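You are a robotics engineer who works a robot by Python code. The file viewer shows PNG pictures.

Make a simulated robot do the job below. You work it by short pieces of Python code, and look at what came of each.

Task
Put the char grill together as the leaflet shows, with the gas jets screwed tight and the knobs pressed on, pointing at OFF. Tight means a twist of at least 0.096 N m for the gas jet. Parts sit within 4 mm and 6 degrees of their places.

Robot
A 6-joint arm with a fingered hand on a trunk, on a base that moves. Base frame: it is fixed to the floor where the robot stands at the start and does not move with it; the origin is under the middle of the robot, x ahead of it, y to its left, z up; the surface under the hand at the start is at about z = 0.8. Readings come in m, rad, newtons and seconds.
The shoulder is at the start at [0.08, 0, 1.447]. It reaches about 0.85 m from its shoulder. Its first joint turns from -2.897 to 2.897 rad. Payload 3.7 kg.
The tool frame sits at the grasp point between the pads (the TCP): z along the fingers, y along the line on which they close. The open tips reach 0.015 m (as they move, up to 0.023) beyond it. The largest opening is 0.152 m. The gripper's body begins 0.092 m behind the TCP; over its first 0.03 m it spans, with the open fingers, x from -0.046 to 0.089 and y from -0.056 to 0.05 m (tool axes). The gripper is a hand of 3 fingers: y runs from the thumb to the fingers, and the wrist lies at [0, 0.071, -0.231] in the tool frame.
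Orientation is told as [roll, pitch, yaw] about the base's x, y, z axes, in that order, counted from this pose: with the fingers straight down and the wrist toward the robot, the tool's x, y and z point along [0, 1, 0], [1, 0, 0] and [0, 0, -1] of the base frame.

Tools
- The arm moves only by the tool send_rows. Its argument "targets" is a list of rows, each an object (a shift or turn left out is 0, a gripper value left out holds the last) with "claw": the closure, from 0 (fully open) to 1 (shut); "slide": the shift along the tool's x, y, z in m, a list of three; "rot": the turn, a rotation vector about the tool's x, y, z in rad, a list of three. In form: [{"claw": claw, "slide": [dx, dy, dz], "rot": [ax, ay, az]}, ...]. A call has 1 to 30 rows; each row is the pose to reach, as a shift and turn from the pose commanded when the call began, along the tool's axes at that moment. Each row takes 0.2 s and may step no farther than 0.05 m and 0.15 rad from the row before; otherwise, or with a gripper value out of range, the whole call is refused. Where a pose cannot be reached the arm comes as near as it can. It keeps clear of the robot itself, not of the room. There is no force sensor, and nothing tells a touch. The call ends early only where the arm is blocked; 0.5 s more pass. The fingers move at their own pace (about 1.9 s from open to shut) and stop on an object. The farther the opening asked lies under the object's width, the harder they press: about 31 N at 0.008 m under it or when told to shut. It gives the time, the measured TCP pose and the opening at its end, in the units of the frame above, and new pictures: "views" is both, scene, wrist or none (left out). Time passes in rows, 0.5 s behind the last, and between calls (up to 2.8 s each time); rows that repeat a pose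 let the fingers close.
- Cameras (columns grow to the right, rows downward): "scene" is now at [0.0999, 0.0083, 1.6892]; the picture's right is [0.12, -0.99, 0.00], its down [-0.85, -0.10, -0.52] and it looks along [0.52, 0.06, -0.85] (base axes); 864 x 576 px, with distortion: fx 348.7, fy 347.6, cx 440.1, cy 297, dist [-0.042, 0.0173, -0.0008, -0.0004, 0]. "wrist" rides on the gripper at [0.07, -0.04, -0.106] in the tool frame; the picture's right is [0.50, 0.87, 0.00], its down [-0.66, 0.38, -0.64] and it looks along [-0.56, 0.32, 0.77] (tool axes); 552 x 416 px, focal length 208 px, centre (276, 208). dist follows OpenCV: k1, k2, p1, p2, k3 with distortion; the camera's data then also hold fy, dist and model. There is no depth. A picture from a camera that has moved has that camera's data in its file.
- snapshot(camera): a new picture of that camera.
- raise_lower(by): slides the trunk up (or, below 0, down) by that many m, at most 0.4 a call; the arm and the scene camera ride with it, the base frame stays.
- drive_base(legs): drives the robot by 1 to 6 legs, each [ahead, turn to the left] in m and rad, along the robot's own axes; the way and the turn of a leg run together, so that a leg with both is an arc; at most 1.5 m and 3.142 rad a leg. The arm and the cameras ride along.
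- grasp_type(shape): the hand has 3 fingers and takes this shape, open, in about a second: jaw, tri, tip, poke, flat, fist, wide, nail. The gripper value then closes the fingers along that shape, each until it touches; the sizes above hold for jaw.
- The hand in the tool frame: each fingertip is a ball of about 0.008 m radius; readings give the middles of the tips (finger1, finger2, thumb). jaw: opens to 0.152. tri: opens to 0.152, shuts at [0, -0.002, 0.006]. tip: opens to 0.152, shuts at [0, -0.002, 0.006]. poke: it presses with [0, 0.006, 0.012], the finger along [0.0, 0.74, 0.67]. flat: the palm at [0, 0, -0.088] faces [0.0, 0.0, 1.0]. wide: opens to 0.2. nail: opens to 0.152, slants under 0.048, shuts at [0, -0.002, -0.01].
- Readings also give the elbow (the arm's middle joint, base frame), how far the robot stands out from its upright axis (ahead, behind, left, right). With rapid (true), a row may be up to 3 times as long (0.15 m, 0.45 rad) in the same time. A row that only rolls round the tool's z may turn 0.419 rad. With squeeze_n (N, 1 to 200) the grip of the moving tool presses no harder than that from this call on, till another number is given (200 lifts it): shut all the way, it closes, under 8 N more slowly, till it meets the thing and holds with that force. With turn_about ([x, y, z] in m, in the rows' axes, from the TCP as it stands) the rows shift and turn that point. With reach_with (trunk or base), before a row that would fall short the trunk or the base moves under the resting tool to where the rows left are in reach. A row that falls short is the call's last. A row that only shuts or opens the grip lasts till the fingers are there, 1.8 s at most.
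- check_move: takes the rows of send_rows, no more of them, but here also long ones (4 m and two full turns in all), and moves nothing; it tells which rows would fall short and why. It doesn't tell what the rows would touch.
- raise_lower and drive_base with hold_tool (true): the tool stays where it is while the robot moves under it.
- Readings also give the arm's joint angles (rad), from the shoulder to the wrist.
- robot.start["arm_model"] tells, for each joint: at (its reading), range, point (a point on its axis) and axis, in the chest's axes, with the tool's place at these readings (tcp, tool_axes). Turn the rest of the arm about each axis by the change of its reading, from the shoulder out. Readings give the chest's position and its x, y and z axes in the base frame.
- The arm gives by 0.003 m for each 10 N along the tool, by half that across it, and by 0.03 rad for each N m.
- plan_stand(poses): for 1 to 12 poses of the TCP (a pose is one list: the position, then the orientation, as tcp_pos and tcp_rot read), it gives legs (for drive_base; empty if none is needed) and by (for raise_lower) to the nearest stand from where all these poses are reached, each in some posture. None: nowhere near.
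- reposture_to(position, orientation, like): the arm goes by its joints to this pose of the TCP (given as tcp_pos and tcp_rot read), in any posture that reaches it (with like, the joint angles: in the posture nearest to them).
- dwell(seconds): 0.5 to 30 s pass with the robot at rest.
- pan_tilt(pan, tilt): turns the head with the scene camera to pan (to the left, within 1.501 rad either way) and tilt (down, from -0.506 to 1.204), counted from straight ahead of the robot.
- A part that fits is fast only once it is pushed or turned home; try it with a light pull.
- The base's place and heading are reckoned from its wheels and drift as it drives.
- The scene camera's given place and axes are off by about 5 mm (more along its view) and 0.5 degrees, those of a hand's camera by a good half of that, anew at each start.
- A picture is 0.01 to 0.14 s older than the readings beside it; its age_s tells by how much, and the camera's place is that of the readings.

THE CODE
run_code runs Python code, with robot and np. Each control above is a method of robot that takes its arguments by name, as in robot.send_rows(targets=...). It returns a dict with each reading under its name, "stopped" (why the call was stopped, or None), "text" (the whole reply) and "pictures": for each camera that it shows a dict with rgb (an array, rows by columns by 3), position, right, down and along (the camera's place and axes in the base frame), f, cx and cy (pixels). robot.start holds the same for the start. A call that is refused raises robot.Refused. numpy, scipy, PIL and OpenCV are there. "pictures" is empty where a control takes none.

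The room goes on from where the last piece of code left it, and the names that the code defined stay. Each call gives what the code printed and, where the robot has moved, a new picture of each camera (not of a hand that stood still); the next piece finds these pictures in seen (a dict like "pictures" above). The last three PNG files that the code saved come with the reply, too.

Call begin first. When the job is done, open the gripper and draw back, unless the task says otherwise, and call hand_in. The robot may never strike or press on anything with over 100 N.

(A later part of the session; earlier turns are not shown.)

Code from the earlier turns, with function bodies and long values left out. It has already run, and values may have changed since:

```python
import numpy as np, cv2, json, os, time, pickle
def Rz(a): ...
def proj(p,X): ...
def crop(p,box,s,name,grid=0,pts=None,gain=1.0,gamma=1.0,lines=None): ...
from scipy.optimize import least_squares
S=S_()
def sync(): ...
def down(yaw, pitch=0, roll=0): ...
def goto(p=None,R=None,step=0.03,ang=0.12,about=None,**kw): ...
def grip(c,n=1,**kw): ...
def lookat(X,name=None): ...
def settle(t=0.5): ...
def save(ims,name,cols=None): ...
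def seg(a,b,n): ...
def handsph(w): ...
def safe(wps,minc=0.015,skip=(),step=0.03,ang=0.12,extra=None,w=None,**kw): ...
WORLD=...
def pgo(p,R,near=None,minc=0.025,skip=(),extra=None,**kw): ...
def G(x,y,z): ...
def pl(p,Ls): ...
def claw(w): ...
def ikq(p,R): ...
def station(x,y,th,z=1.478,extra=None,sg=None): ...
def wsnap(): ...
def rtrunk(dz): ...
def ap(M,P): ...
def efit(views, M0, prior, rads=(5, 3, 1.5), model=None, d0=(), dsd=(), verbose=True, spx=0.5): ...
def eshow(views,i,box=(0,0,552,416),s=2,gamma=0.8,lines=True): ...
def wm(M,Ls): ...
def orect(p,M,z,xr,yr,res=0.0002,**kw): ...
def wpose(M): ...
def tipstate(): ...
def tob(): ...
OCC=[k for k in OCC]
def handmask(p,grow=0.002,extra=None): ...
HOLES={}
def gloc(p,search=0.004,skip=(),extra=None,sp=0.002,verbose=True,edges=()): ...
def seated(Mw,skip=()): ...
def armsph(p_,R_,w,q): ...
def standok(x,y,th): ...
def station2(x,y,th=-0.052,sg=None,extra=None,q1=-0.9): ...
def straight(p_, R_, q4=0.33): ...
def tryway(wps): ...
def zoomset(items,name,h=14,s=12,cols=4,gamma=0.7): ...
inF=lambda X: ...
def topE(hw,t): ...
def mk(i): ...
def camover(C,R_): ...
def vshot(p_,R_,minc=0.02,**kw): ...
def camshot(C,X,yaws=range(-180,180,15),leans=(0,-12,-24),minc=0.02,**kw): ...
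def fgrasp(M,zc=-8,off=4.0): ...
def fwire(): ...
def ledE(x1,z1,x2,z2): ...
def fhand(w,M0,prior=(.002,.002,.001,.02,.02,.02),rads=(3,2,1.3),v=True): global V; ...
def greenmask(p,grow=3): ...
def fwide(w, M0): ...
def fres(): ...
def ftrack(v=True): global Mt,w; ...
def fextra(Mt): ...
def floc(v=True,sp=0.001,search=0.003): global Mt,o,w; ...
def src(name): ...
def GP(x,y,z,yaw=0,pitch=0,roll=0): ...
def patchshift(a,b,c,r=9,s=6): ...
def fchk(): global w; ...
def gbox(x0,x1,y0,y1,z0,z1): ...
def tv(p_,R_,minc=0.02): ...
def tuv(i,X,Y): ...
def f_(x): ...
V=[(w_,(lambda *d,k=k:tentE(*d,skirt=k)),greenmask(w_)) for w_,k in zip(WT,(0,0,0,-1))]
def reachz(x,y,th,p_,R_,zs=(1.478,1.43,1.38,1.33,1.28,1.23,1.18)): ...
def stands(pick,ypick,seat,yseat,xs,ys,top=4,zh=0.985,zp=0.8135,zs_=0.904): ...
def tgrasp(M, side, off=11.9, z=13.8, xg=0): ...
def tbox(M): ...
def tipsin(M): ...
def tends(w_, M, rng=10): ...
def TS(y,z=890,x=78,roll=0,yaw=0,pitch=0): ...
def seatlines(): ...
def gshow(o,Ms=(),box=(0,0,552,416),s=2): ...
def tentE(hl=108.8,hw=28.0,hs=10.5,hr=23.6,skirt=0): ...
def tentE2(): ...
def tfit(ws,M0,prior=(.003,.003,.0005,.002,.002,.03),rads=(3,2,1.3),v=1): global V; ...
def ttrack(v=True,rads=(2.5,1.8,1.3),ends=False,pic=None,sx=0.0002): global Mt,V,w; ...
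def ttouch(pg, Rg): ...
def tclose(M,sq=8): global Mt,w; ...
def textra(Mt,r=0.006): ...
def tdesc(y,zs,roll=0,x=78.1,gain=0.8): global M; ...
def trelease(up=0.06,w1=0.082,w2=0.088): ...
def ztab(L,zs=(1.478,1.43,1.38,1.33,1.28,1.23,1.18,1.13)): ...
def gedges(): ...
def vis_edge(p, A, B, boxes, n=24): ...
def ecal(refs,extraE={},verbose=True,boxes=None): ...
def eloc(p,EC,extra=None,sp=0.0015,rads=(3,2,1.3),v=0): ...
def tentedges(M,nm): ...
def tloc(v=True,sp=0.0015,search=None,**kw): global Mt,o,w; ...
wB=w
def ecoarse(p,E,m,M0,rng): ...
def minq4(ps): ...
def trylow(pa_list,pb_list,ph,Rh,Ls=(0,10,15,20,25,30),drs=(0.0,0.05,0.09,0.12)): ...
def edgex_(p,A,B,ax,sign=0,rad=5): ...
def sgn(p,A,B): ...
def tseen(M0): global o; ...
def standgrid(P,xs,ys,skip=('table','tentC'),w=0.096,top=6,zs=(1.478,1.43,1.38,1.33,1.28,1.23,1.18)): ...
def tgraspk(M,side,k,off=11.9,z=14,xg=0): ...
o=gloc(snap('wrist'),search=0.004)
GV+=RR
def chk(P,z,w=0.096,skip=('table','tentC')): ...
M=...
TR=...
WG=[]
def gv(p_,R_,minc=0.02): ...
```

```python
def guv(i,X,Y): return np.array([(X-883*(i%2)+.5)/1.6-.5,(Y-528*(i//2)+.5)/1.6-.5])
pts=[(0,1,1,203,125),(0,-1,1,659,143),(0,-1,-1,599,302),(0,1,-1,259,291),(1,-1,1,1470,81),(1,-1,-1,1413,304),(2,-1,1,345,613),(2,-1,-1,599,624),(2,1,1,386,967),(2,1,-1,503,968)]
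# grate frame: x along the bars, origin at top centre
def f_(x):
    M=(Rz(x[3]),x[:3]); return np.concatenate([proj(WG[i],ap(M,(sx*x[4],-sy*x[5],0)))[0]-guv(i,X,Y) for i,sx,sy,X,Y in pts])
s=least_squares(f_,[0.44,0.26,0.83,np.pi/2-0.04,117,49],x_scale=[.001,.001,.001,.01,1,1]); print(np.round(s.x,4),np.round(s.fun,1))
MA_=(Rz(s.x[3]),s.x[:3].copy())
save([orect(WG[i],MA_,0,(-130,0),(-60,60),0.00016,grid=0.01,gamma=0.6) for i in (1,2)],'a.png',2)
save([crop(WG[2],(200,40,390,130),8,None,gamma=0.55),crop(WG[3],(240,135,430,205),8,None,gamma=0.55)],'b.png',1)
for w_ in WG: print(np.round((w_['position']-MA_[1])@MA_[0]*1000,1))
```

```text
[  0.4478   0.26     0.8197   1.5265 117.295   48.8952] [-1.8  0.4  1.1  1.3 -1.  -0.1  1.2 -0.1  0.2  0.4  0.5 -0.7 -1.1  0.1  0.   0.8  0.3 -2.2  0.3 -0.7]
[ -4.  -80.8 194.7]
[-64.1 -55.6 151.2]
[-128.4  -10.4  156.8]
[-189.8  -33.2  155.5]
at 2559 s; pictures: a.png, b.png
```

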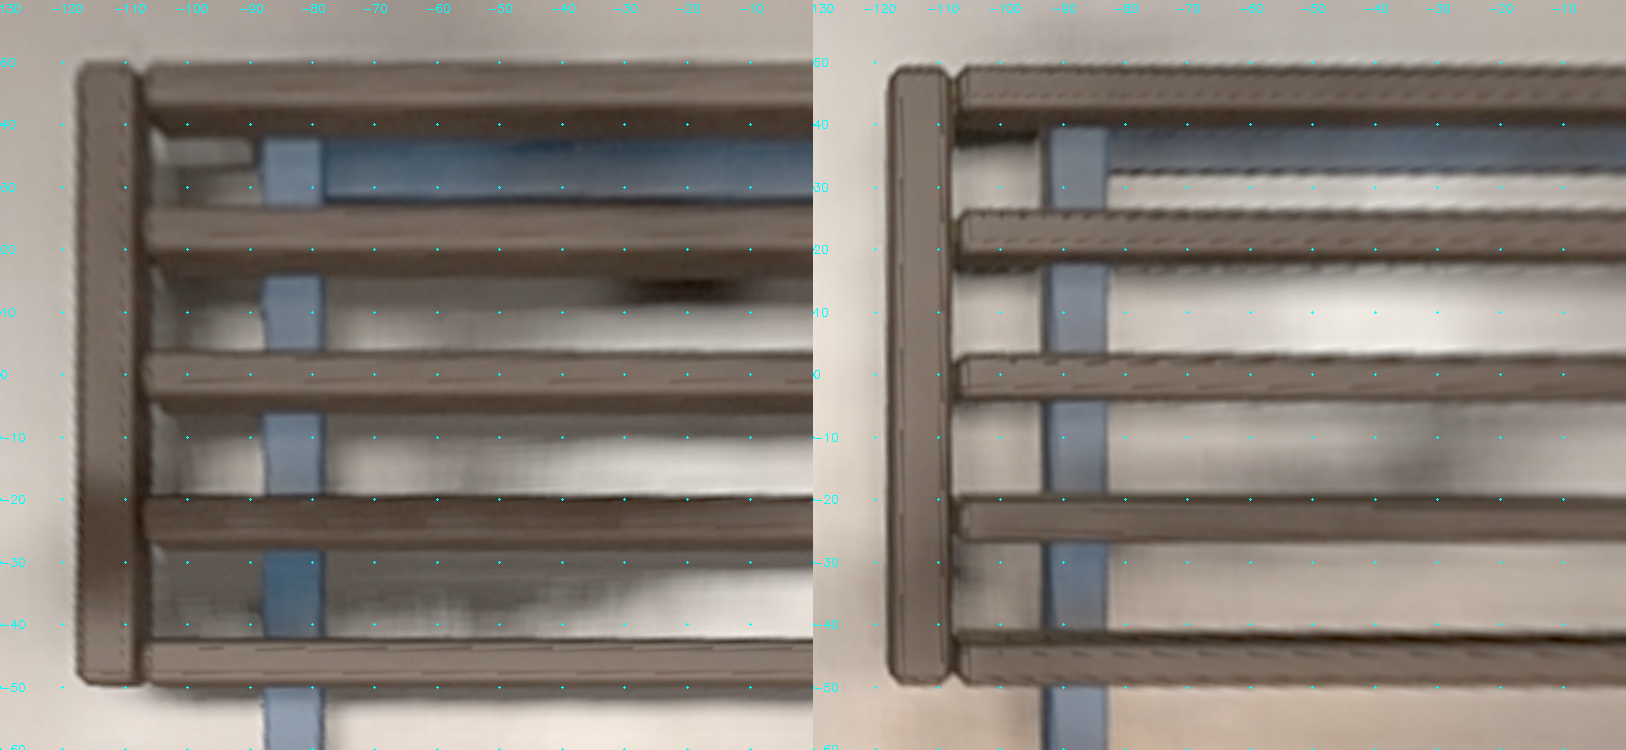

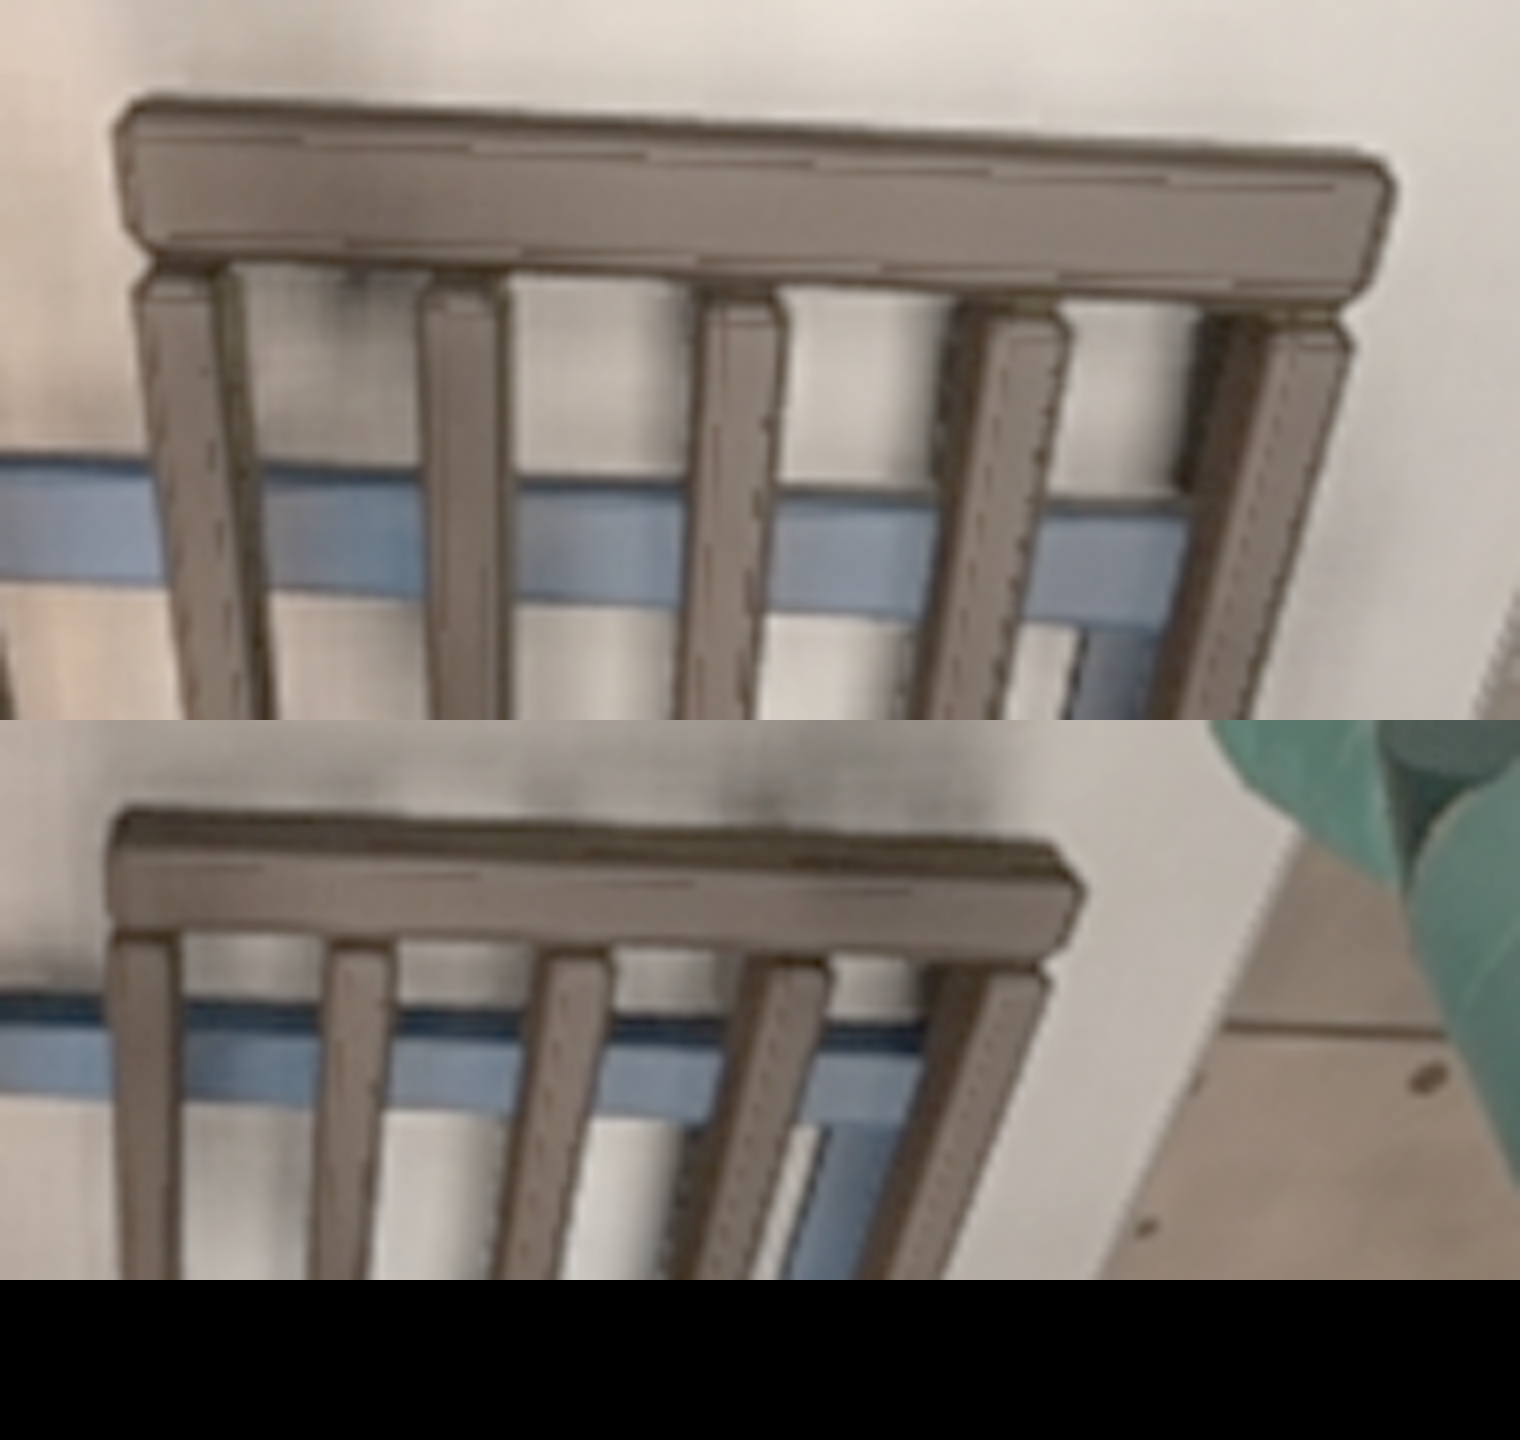

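```python
code='''
GD=np.array([118.0,23.0,3.5,12.0,10.0])
def grE(p,M,D=None,k=0.45):
    c=(p['position']-M[1])@M[0]*1000
    def E(hl,pt,hb,h,rw):
        out=[]; hw=2*pt+hb
        for i in range(-2,3):
            for s in (-1,1):
                y=i*pt+s*(hb-k); near=(c[1]-(i*GD[1]+s*GD[2]))*s>0; z=-(h-k) if near else -k
                out.append([(-hl+rw+4,y,z),(hl-rw-4,y,z),(0,i*pt,-h/2)])
        for e in (-1,1):
            near=(c[0]-e*GD[0])*e>0; z=-(h-k) if near else -k
            out.append([(e*(hl-k),-hw+3,z),(e*(hl-k),hw-3,z),(e*(hl-rw/2),0,-h/2)])
            near=(c[0]-e*(GD[0]-GD[4]))*e<0; z=-(h-k) if near else -k; dy=0
            for i in range(-2,2):
                out.append([(e*(hl-rw+k),i*pt+hb+4.5,z),(e*(hl-rw+k),(i+1)*pt-hb-4.5,z),(e*(hl-rw/2),(i+.5)*pt,-h/2)])
        return out
    sg=[]
    for A,B,C in E(*GD):
        A,B,C=ap(M,[A,B,C]); sg.append(1 if np.cross(A-p['position'],B-p['position'])@(C-p['position'])<0 else -1)
    return lambda *d:[(a,b,{'sign':s,'thr':5,'sp':2.5}) for (a,b,_),s in zip(E(*(d if d else GD)),sg)]
def grfit(ws,M0,prior=(.003,.003,.001,.003,.003,.03),rads=(3,2,1.3),v=1,**kw):
    global V
    V=[(w_,grE(w_,M0) if kw else grE(w_,M0)(),greenmask(w_)) for w_ in ws]
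    return efit(V,M0,prior,rads=rads,verbose=v,**kw)
'''
open('lib35.py','w').write(code); exec(code)
G1=grfit(WG,MA_,d0=GD,dsd=(1,.5,.5,2,1),v=1); print(wpose(G1),efit.dims,sum(len(o_[2]) for o_ in efit.obs))
save([eshow(V,i,(0,0,552,330),1.6,gamma=0.7) for i in range(4)],'a.png',2)
```

```text
efit d [ 0.2 -0.1  1.1] [ 0.23 -0.12 -0.05] dims [118.2  22.9   4.3   9.2  11. ] sd [0.1 0.1 0.2] [0.07 0.12 0.03] [0.1 0.  0.  0.2 0.1]
(array([448. , 259.8, 820.8]), array([-0.11, -0.23, 87.41])) [118.204   22.8953   4.2888   9.2066  10.9793] 3013
at 2559 s; pictures: a.png
```

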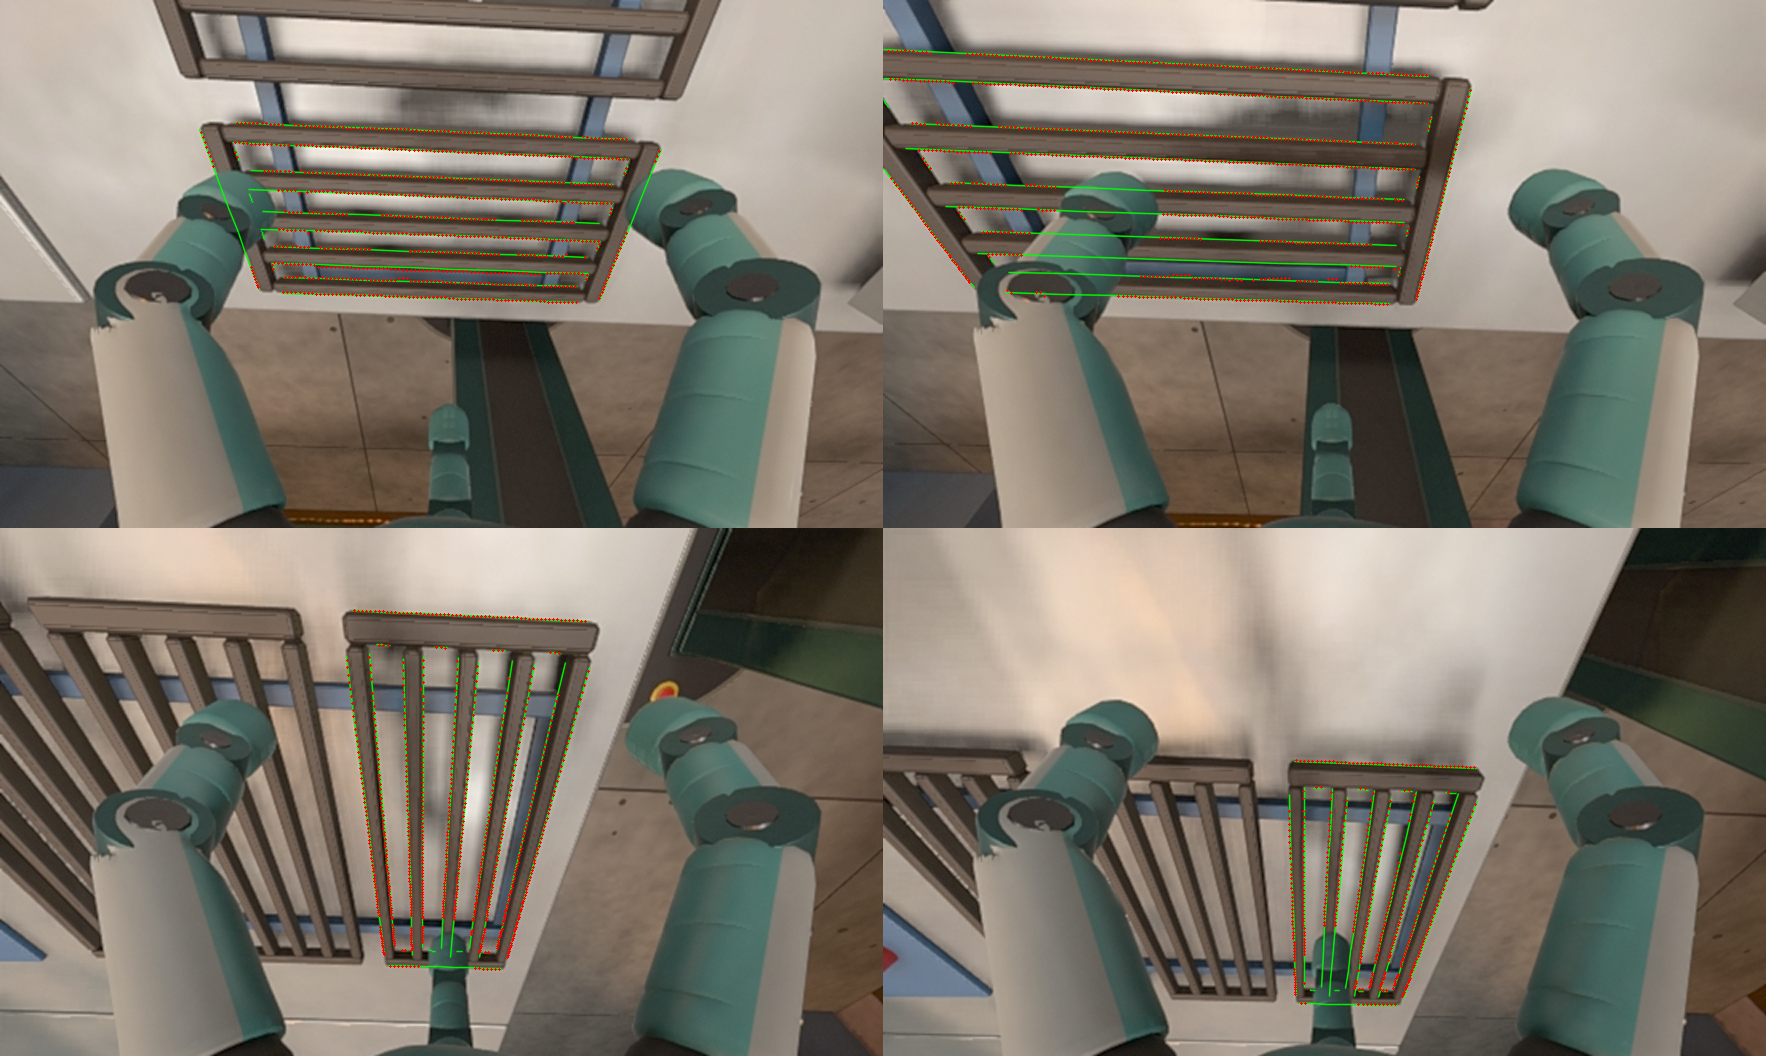

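```python
code='''
GD=np.array([118.0,22.9,3.6,10.0,10.0,1.5])
def _sil(cu,cz,u0,hu,h,rc,s):
    # silhouette point on side s of a rounded box section (centre u0, top z=0), seen from (cu,cz)
    near=(cu-(u0+s*hu))*s>0; uc=u0+s*(hu-rc); zc=-(h-rc) if near else -rc
    d=np.array([uc-cu,zc-cz]); d/=np.linalg.norm(d); n=np.array([-d[1],d[0]]); n*=np.sign(n[0])*s
    return uc+rc*n[0],zc+rc*n[1]
def grE(p,M):
    c=(p['position']-M[1])@M[0]*1000
    def E(hl,pt,hb,h,rw,rc):
        out=[]; hw=2*pt+hb
        for i in range(-2,3):
            for s in (-1,1):
                y,z=_sil(c[1],c[2],i*pt,hb,h,rc,s); out.append([(-hl+rw+8,y,z),(hl-rw-8,y,z),(0,i*pt,-h/2)])
        for e in (-1,1):
            u0=e*(hl-rw/2); x,z=_sil(c[0],c[2],u0,rw/2,h,rc,e); out.append([(x,-hw+4,z),(x,hw-4,z),(u0,0,-h/2)])
            x,z=_sil(c[0],c[2],u0,rw/2,h,rc,-e)
            for i in range(-2,2): out.append([(x,i*pt+hb+4,z),(x,(i+1)*pt-hb-4,z),(u0,(i+.5)*pt,-h/2)])
        return out
    sg=[]
    for A,B,C in E(*GD):
        A,B,C=ap(M,[A,B,C]); sg.append(1 if np.cross(A-p['position'],B-p['position'])@(C-p['position'])<0 else -1)
    return lambda *d:[(a,b,{'sign':s,'thr':5,'sp':2.5}) for (a,b,_),s in zip(E(*(d if d else GD)),sg)]
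def fmask(p):
    r=p['rgb'].astype(int); m=((r[...,1]-r[...,0])>6)&(r[...,1]>=r[...,2])
    return greenmask(p)|cv2.dilate(cv2.morphologyEx(m.astype(np.uint8),cv2.MORPH_OPEN,np.ones((3,3),np.uint8)),np.ones((7,7),np.uint8)).astype(bool)|p.get('hm',False)
def grfit(ws,M0,prior=(.003,.003,.001,.003,.003,.03),rads=(3,2,1.3),v=1,**kw):
    global V
    V=[(w_,grE(w_,M0) if kw else grE(w_,M0)(),fmask(w_)) for w_ in ws]
    return efit(V,M0,prior,rads=rads,verbose=v,**kw)
'''
open('lib35.py','w').write(code); exec(code)
G1=grfit(WG,G1,d0=GD,dsd=(1,.5,.5,2,1,0.7),v=1,rads=(2,1.3)); print(wpose(G1),efit.dims); GD=efit.dims.copy()
Gs=[G1]
for k in (1,2):
    best=None
    for dx in np.arange(-6,6.1,3):
      for dy in (-3,0,3):
        M0=(G1[0],ap(G1,(dy,-k*119+dx,0))[0]); M=grfit([WG[2],WG[3]] if k==1 else [WG[2],WG[3],wB],M0,v=0,prior=(.005,.005,.0005,.003,.003,.03)); n=sum(len(o_[2]) for o_ in efit.obs)
        if best is None or n>best[0]: best=(n,M)
    Gs.append(best[1]); print(best[0],wpose(best[1]))
s_=lookat([0.55,0.25,0.8]); 
def grwire(M): return wm(M,[[(-118,-49.4,0),(118,-49.4,0),(118,49.4,0),(-118,49.4,0),(-118,-49.4,0)]])
save([crop(WG[3],(0,100,420,330),3,None,gamma=0.7,lines=pl(WG[3],[seg(a,b,8) for M in Gs for a,b in zip(grwire(M)[0][:-1],grwire(M)[0][1:])]))],'a.png')
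```

```text
efit d [-0.  -0.1  0.1] [ 0.06 -0.04 -0.01] dims [117.8  22.9   3.9   9.5  10.2   1.1] sd [0.1 0.1 0.3] [0.07 0.12 0.03] [0.1 0.  0.1 0.5 0.1 0.5]
(array([448. , 259.7, 821. ]), array([-0.14, -0.29, 87.4 ])) [117.7889  22.8985   3.9194   9.4869  10.2496   1.1324]
1046 (array([566. , 254.7, 820.5]), array([-0.28, -0.33, 87.51]))
799 (array([683.8, 248.7, 820.7]), array([ 0.17, -0.26, 87.17]))
at 2560 s; pictures: scene, wrist, a.png
```

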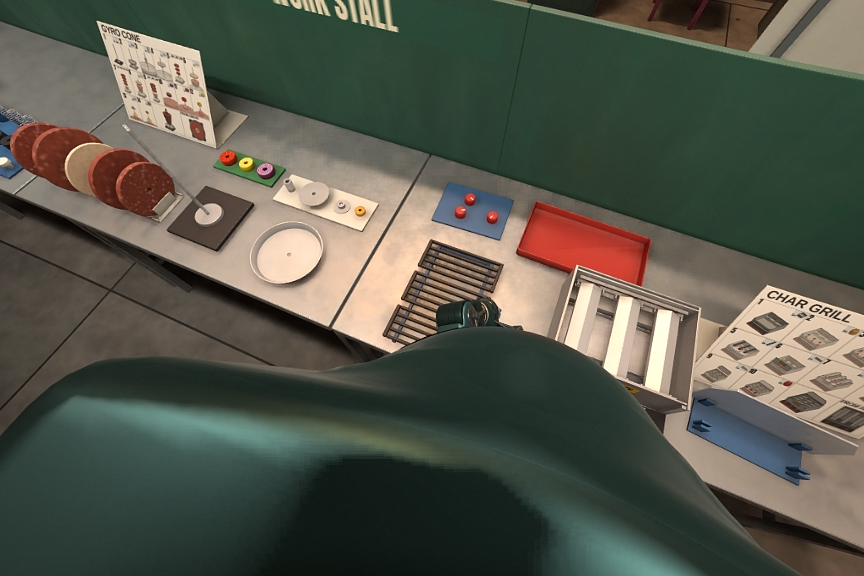

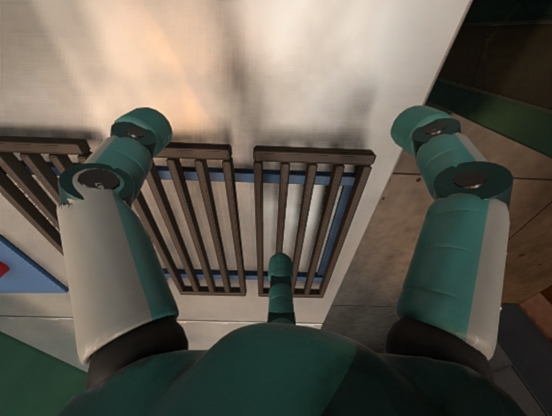

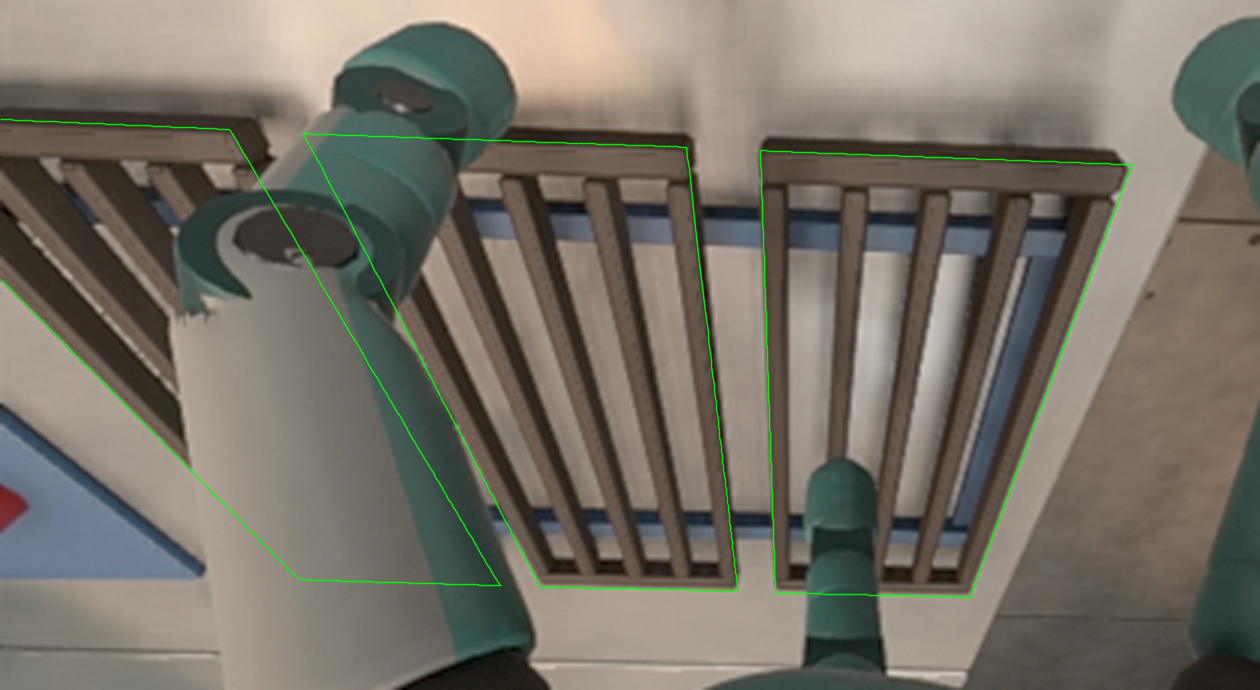

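```python
def grgrasp(M,side=1,off=11.45,d=3.0,xg=0):
    yaw=np.degrees(np.arctan2(M[0][1,0],M[0][0,0]))+90*side
    return ap(M,(xg,side*off,6-d))[0],down(yaw)
def grbox(M): return (ap(M,(0,0,-5))[0],np.array([0.118,0.0497,0.005]),M[0].copy())
def flat(M,z=None): return (Rz(np.arctan2(M[0][1,0],M[0][0,0])),np.r_[M[1][:2],M[1][2] if z is None else z])
Gs=[flat(M,0.8207) for M in Gs]; del WORLD['grates']
for i,M in enumerate(Gs): WORLD['gr%d'%i]=grbox(M)
WORLD['grack']=(np.r_[Gs[1][1][:2],0.8055],np.array([0.092,0.18,0.0055]),Gs[1][0].copy())
MGr=Gs[0]; pg,Rg=grgrasp(MGr)
goto(S.pc+[0,0,0.02]); grip(claw(0.076),2)
print(ikq(pg,Rg),ikq(pg+[0,0,0.15],Rg))
safe([(pg+[0,0,0.06],Rg),(pg+[0,0,0.02],Rg)],minc=0.005); settle(); w=wsnap(); M1=grfit([w],MGr); print(wpose(M1),tipstate(),tipsin(M1))
save([eshow(V,0)],'a.png')
```

```text
(array([-0.6993, -0.1028,  0.    ,  1.4883, -0.5634, -0.9016, -2.1859]), np.float64(0.25720533440539395)) (array([-0.6993, -0.1161,  0.    ,  2.0777, -0.4381, -1.4111, -2.4851]), np.float64(0.24391411273866176))
efit d [0.1 0.6 0.5] [0.17 0.01 0.02] dims [] sd [0.1 0.1 0.1] [0.1  0.14 0.05] []
(array([448.1, 260.4, 821.2]), array([ 0.01, -0.17, 87.43])) ('w 75.9 r', array([46.1, 45.8, 45.9]), array([5.7, 6.4, 5.5])) [[-37.8, 35.7, 15.2], [41.6, 35.6, 14.5], [2.1, -33.4, 15.5]]
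at 2565 s; pictures: scene, wrist, a.png
```

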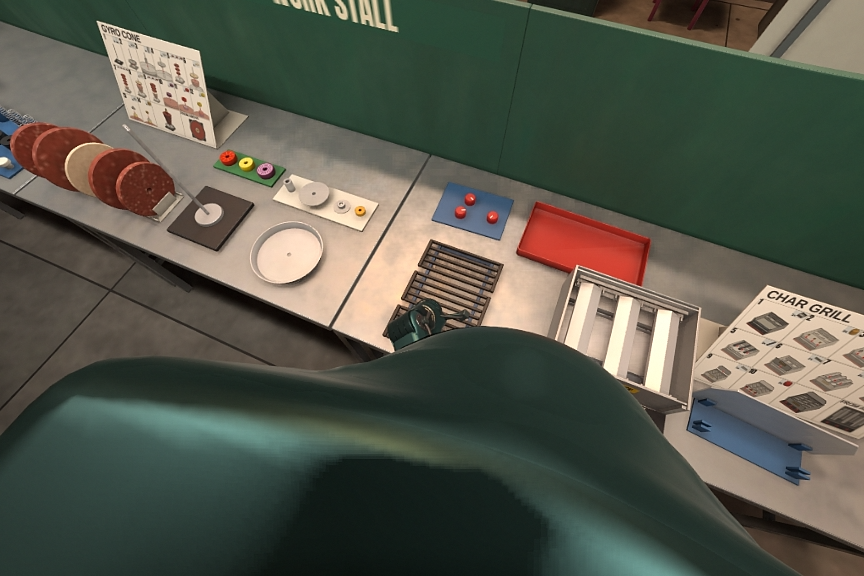

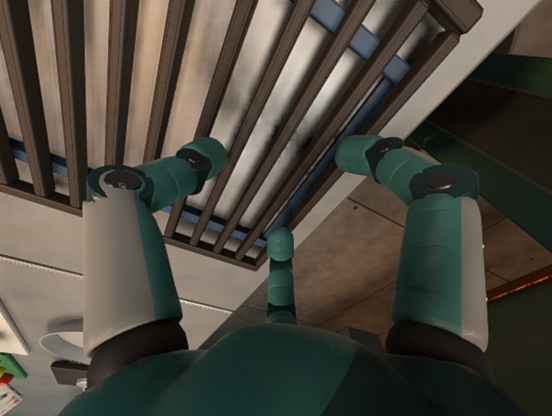

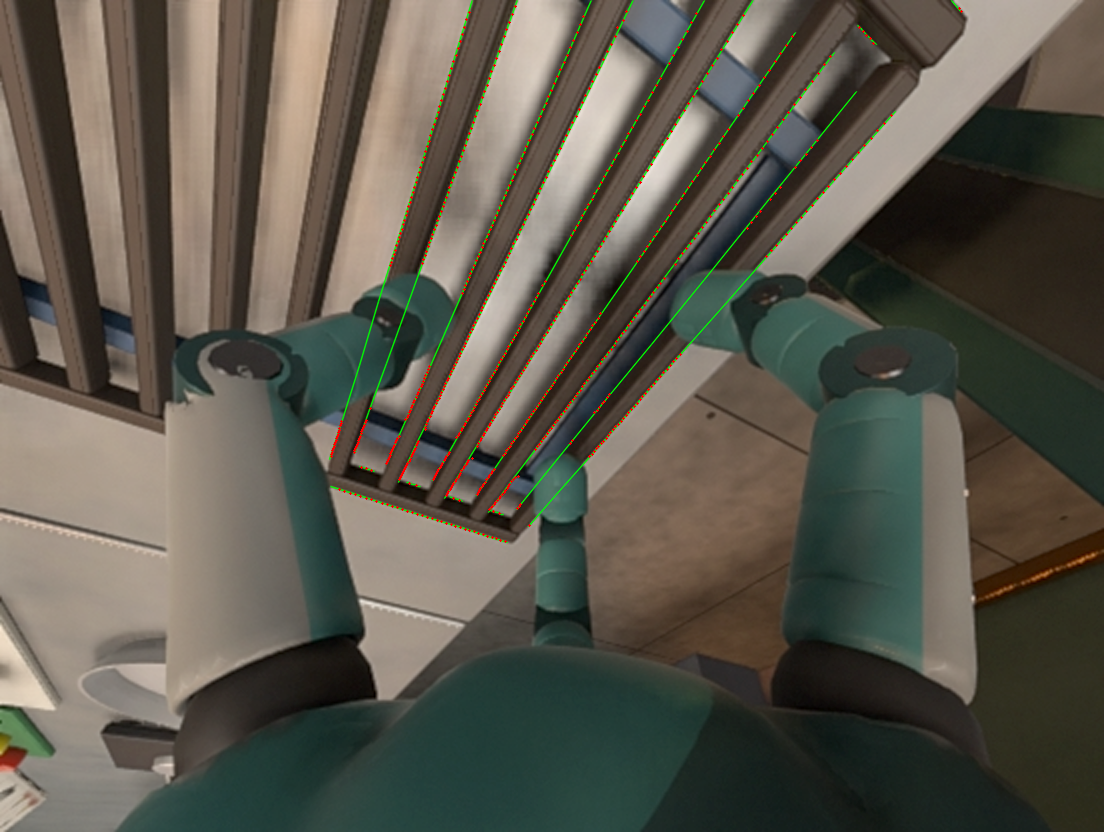

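```python
def gtips(M): return (w['tcp']+S.tips@w['R'].T-M[1])@M[0]*1000
def gsee(M,v=True,prior=(.002,.002,.001,.005,.005,.01)):
    global w
    w=wsnap(); w['hm']=handmask(w).astype(bool); M=grfit([w],M,prior=prior,rads=(2.5,1.8,1.3),v=0)
    if v: print(tipstate()[0],*wpose(M),'tips',np.round(gtips(M),1).tolist(),'lag',np.round((S.p-S.pc)*1000,1))
    return M
def gcentre(M,z,gain=0.8):
    t=gtips(M); ey=((t[0,1]+t[1,1])/2+t[2,1])/2; ex=t[:,0].mean(); ez=t[:,2].mean()-z
    goto(S.pc-M[0]@np.array([ex*gain,ey*gain,ez])/1000,step=0.004)
M1=gsee(M1)
for z in (9,7):
    gcentre(M1,z); M1=gsee(M1)
for z in (3.5,1,-1,-3):
    gcentre(M1,z,0.5 if z>2 else 0); M1=gsee(M1)
    if S.p[2]-S.pc[2]>0.004: break
save([eshow(V,0)],'a.png')
```

```text
w 75.9 r [448.1 260.3 821.2] [ 0.04 -0.25 87.4 ] tips [[-37.7, 36.1, 15.8], [41.7, 35.9, 15.0], [2.2, -33.1, 16.0]] lag [-0.9  2.7 -1.5]
w 75.9 r [447.9 260.6 820.4] [ 0.06 -0.29 87.44] tips [[-40.5, 34.0, 9.5], [38.9, 33.8, 8.6], [-0.6, -35.2, 9.6]] lag [-0.6  1.3 -1.7]
w 75.9 r [447.6 261.1 820.8] [ 0.14 -0.08 87.41] tips [[-41.5, 34.0, 7.4], [37.9, 33.9, 6.8], [-1.6, -35.1, 7.8]] lag [-0.4  0.7 -0.7]
w 75.4 r [448.3 260.7 820.2] [ 0.15 -0.06 87.46] tips [[-40.4, 34.5, 4.2], [39.0, 34.5, 3.7], [-0.8, -33.2, 3.6]] lag [-0.5  0.4 -0.4]
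w 75.3 r [447.5 261.  820.9] [ 0.15 -0.05 87.44] tips [[-40.6, 34.3, 2.7], [38.8, 34.3, 2.2], [-0.9, -33.4, 2.1]] lag [-0.3  0.3  1.2]
w 74.4 r [448.  261.1 820.9] [ 0.21  0.12 87.44] tips [[-40.9, 34.1, 1.7], [38.5, 34.1, 1.3], [-1.1, -32.4, 1.9]] lag [1.1 0.1 4.4]
at 2568 s; pictures: scene, wrist, a.png
```

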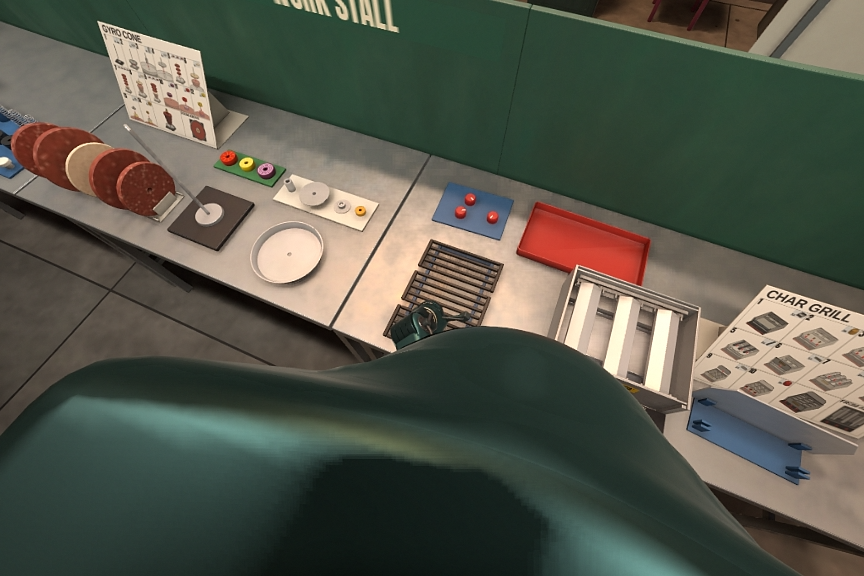

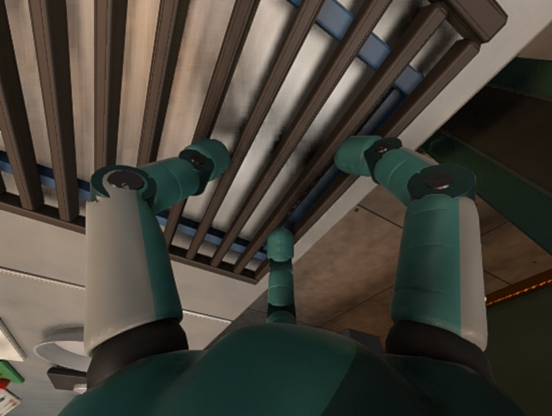

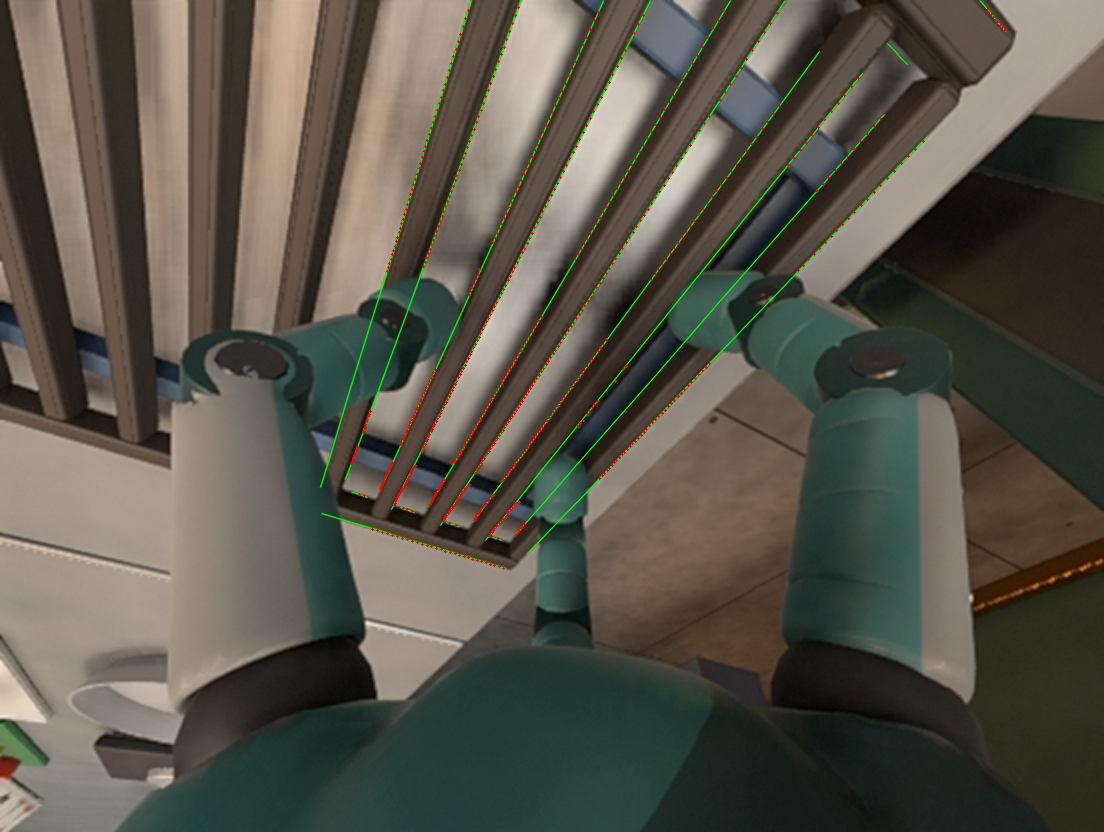

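```python
grip(1,2,squeeze_n=8); M1=gsee(M1); grip(1,2,squeeze_n=14); M1=gsee(M1); settle(1); M1=gsee(M1)
lag=S.p[2]-S.pc[2]; goto(S.pc+[0,0,lag],step=0.002); M1=gsee(M1)
PR=(.002,.002,.003,.03,.02,.01)
goto(S.pc+[0,0,0.004],step=0.002); M1=gsee(M1,prior=PR); print(tipstate())
for i in range(3): settle(2); M1=gsee(M1,prior=PR)
save([eshow(V,0)],'a.png')
```

```text
w 73.7 r [448.1 260.7 820.5] [ 0.11  0.01 87.58] tips [[-39.7, 34.8, 0.2], [38.4, 34.0, 0.4], [-1.1, -32.5, 0.9]] lag [0.4 0.5 2.8]
w 69.9 r [448.5 260.2 821.5] [ 0.17 -0.25 87.38] tips [[-35.3, 32.2, -0.5], [34.8, 33.4, -0.3], [-0.8, -32.0, -1.0]] lag [-0.9  0.6  2.1]
w 69.1 r [448.6 260.2 821.5] [ 0.17 -0.29 87.39] tips [[-36.1, 33.1, -0.8], [34.8, 33.5, -0.3], [-0.7, -31.9, -0.9]] lag [-1.   0.6  2.2]
w 68.9 r [448.8 260.2 821.5] [ 0.12 -0.27 87.28] tips [[-35.9, 33.3, -0.3], [34.3, 32.7, -0.0], [-0.6, -31.7, -0.6]] lag [-0.9  0.8  0.4]
w 68.7 r [450.5 259.4 820.3] [ 0.25 -0.46 87.03] tips [[-34.2, 33.0, 1.3], [33.6, 33.6, 1.2], [-0.0, -31.3, 0.5]] lag [-0.4 -0.7 -3.6]
('w 68.7 r', array([39.6, 39.1, 44.7]), array([5.8, 5.5, 6.6]))
w 66.3 r [452.3 258.6 819.6] [ 0.72 -1.3  86.78] tips [[-28.7, 31.6, 5.8], [30.8, 31.7, 4.1], [1.8, -32.0, 3.8]] lag [ 0.9  0.1 -1.9]
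w 66.3 r [452.8 259.9 821. ] [ 0.23 -0.28 87.3 ] tips [[-29.9, 32.3, 4.2], [29.6, 31.9, 3.6], [0.1, -31.5, 2.2]] lag [ 0.9  0.  -1.9]
w 67.1 r [452.8 259.7 821. ] [ 0.13 -0.21 87.3 ] tips [[-29.2, 31.9, 3.9], [28.8, 31.9, 5.5], [0.1, -31.3, 2.0]] lag [ 0.7  0.  -2. ]
at 2579 s; pictures: scene, wrist, a.png
```

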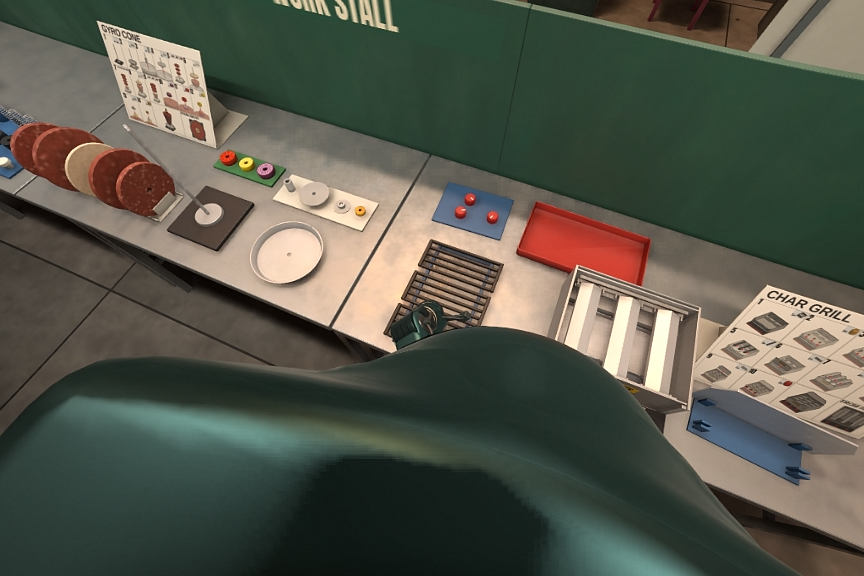

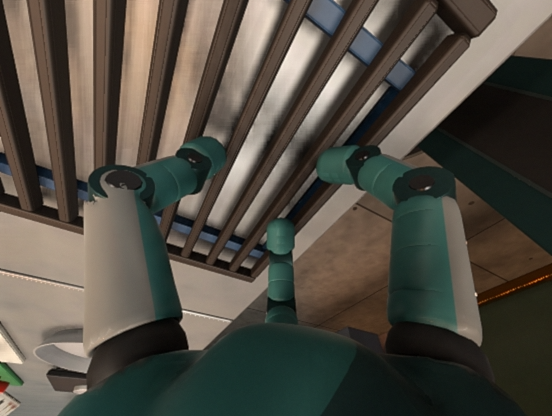

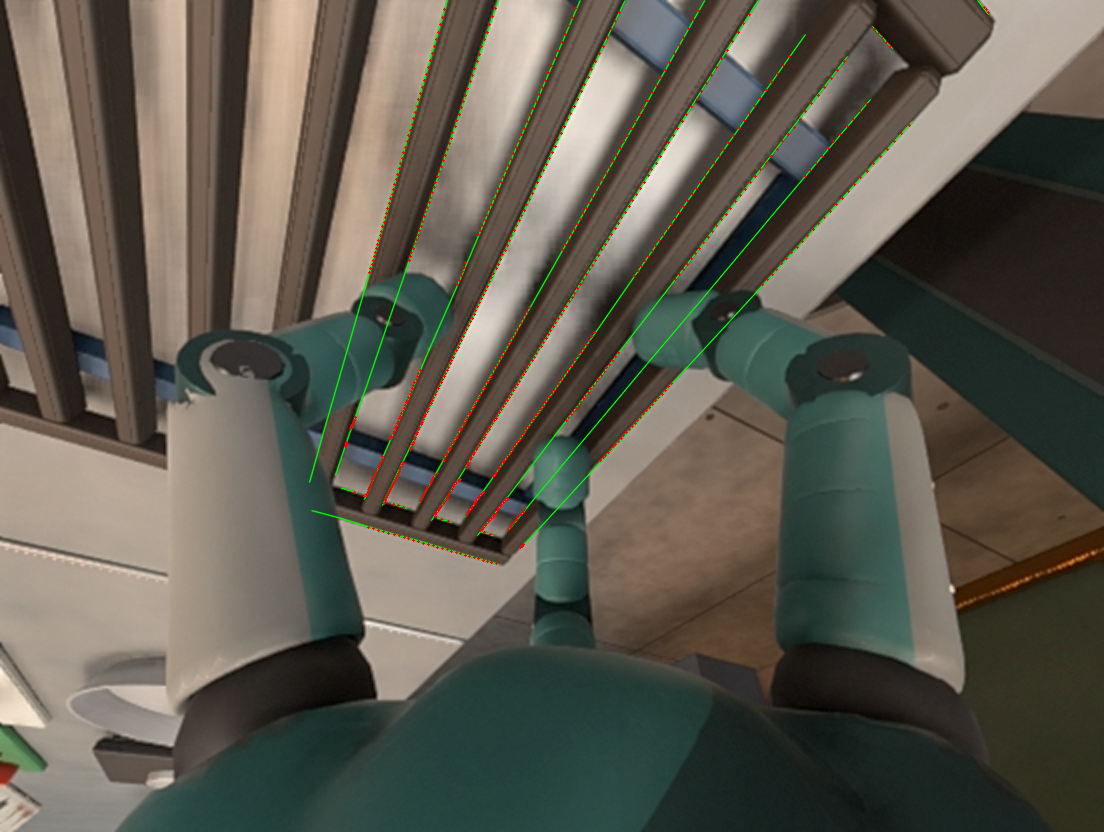

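```python
grip(1,1,squeeze_n=2); goto(S.pc+[0,0,0.010]); grip(claw(0.085),1,squeeze_n=200); grip(claw(0.0755),2); M1=gsee(flat(M1,0.8207))
def gseat(M,press=0.0015):
    for z in (10,7): gcentre(M,z); M=gsee(M,v=False)
    gcentre(M,3.5,0.5); M=gsee(M,v=False); gcentre(M,1.8,0); M=gsee(M,v=False)
    lag=S.p[2]-S.pc[2]
    if lag<press-0.0005: goto(S.pc-[0,0,press-lag])
    return gsee(M)
M1=gseat(M1)
for i in range(2):
    goto(S.pc+M1[0]@[0,0.0042,0],step=0.002); M1=gsee((M1[0],M1[1]+M1[0]@[0,0.0035,0]))
goto(S.pc+[0,0,0.003],step=0.001); M1=gsee(M1,prior=PR); goto(S.pc+[0,0,0.02]); M1=gsee(M1,prior=PR)
Gs[0]=flat(M1,0.8207); WORLD['gr0']=grbox(Gs[0])
H=handsph(0.145); print(np.round(H[(np.abs(H[:,0])<1e-4)&(H[:,1]<0)]*1000,1)[:10,1:].tolist())
ztab((('far',ap(Gs[2],(0,19,0))[0],177.2),('farhi',ap(Gs[2],(0,19,150))[0],177.2),('mid',ap(Gs[1],(0,19,0))[0],177.2),('L',G(0.078,0.10,0.927),87),('Lhi',G(0.078,0.10,0.97),87),('R',G(0.078,-0.06,0.927),87),('R2',G(0.078,-0.09,0.927),87)),zs=(1.478,1.44,1.40,1.36))
```

```text
w 74.9 r [452.1 259.2 821.3] [ 0.13 -0.19 87.23] tips [[-39.0, 37.1, 13.8], [39.1, 36.6, 13.5], [-0.2, -32.0, 14.1]] lag [ 0.6 -0.8  0.7]
w 73.9 r [451.7 259.2 821.1] [ 0.25 -0.12 87.21] tips [[-38.4, 34.5, 3.2], [40.9, 34.1, 2.3], [1.0, -33.2, 3.0]] lag [ 0.8 -0.5  1.5]
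w 74.4 r [446.3 260.  820.8] [ 0.47 -0.12 87.71] tips [[-39.4, 30.3, 2.6], [39.8, 29.3, 3.1], [0.4, -39.2, 3.5]] lag [3.5 0.5 0.8]
w 75.3 r [444.  260.9 820.2] [ 0.64 -0.63 87.96] tips [[-38.8, 33.7, 3.6], [40.4, 32.3, 3.5], [0.7, -36.0, 4.4]] lag [3.  1.4 1. ]
w 75.5 r [444.3 261.3 820.6] [ 0.25  0.09 87.25] tips [[-40.8, 34.9, 3.5], [39.6, 34.6, 4.5], [-0.6, -34.4, 4.2]] lag [ 0.7  0.7 -1.2]
w 76.6 r [444.5 260.5 821.1] [ 0.15 -0.15 87.29] tips [[-40.5, 34.4, 25.8], [40.6, 34.8, 25.9], [0.9, -35.4, 25.6]] lag [ 0.6 -0.   0.4]
[[-81.0, 6.0, 8.5], [-80.4, -0.4, 8.5], [-79.9, -6.8, 8.5], [-79.3, -13.2, 8.5], [-77.4, -19.7, 9.0], [-75.5, -26.3, 9.0], [-73.6, -32.9, 9.0], [-71.7, -39.4, 9.0], [-69.8, -46.0, 9.0], [-69.8, -46.0, 10.5]]
far [(1.44, 0.5, 0.66), (1.4, 0.38, 0.96), (1.36, 0.31, 1.16)]
farhi [(1.478, 0.27, 1.28), (1.44, 0.24, 1.41), (1.4, 0.2, 1.51), (1.36, 0.17, 1.59)]
mid [(1.478, 0.54, 1.15), (1.44, 0.5, 1.35), (1.4, 0.44, 1.52), (1.36, 0.39, 1.67)]
L [(1.478, 0.59, 1.14), (1.44, 0.48, 1.29), (1.4, 0.36, 1.42), (1.36, 0.26, 1.53)]
Lhi [(1.478, 0.46, 1.31), (1.44, 0.36, 1.43), (1.4, 0.25, 1.53), (1.36, 0.15, 1.61)]
R [(1.478, 0.44, 0.48), (1.44, 0.77, 0.8), (1.4, 0.7, 0.99), (1.36, 0.58, 1.12)]
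R2 [(1.44, 0.54, 0.58), (1.4, 0.79, 0.83), (1.36, 0.66, 0.99)]
at 2588 s; pictures: scene, wrist
```

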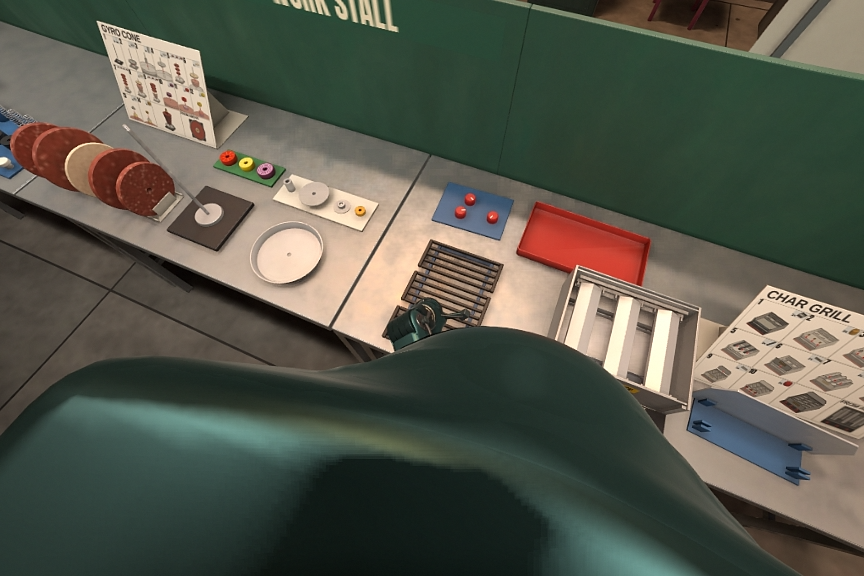

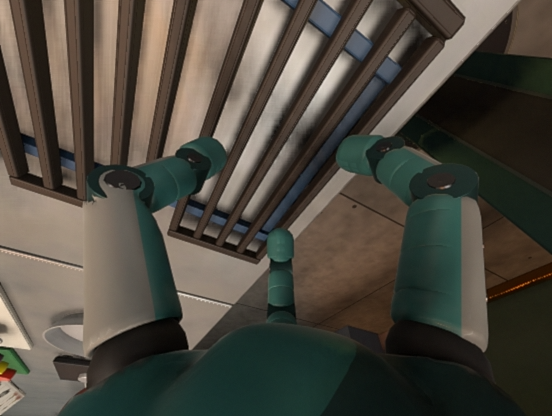

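```python
MGr=Gs[2]; pg,Rg=grgrasp(MGr,off=18.5,d=5.5)
goto(S.pc+[0,0,0.04]); grip(claw(0.146),2)
safe([(pg+[0,0,0.09],Rg)],minc=0.01); rtrunk(-0.06); M1=gsee(MGr,prior=(.003,.003,.001,.003,.003,.02)); M1=gsee(M1)
Mm=grfit([w],Gs[1],v=0); print('mid',wpose(Mm),np.round((ap(Mm,[(-70,-49.7,0),(70,-49.7,0)])-M1[1])@M1[0]*1000,1),tipstate(),S.q)
Mm_=V; M1=grfit([w],M1,v=0); save([eshow(V,0)],'a.png')
```

```text
w 146.5 r [683.3 250.7 820.9] [ 0.03 -0.12 87.44] tips [[-73.2, 56.2, 23.6], [69.0, 56.7, 23.5], [-1.7, -66.8, 23.5]] lag [ 2.4 -1.1 -1.4]
w 146.5 r [683.3 250.6 820.9] [ 0.1  -0.18 87.43] tips [[-73.2, 56.2, 23.6], [69.0, 56.7, 23.4], [-1.6, -66.8, 23.7]] lag [ 2.4 -1.1 -1.4]
mid (array([566.1, 256. , 821.2]), array([-0.07,  0.01, 87.54])) [[-69.8  67.6   0.5]
 [ 70.2  67.8   0. ]] ('w 146.5 r', array([82.3, 82.2, 81.9]), array([5.6, 5.7, 5.7])) [-0.353  0.497  0.     0.99  -0.311 -0.848 -2.646]
at 2595 s; pictures: scene, wrist, a.png
```

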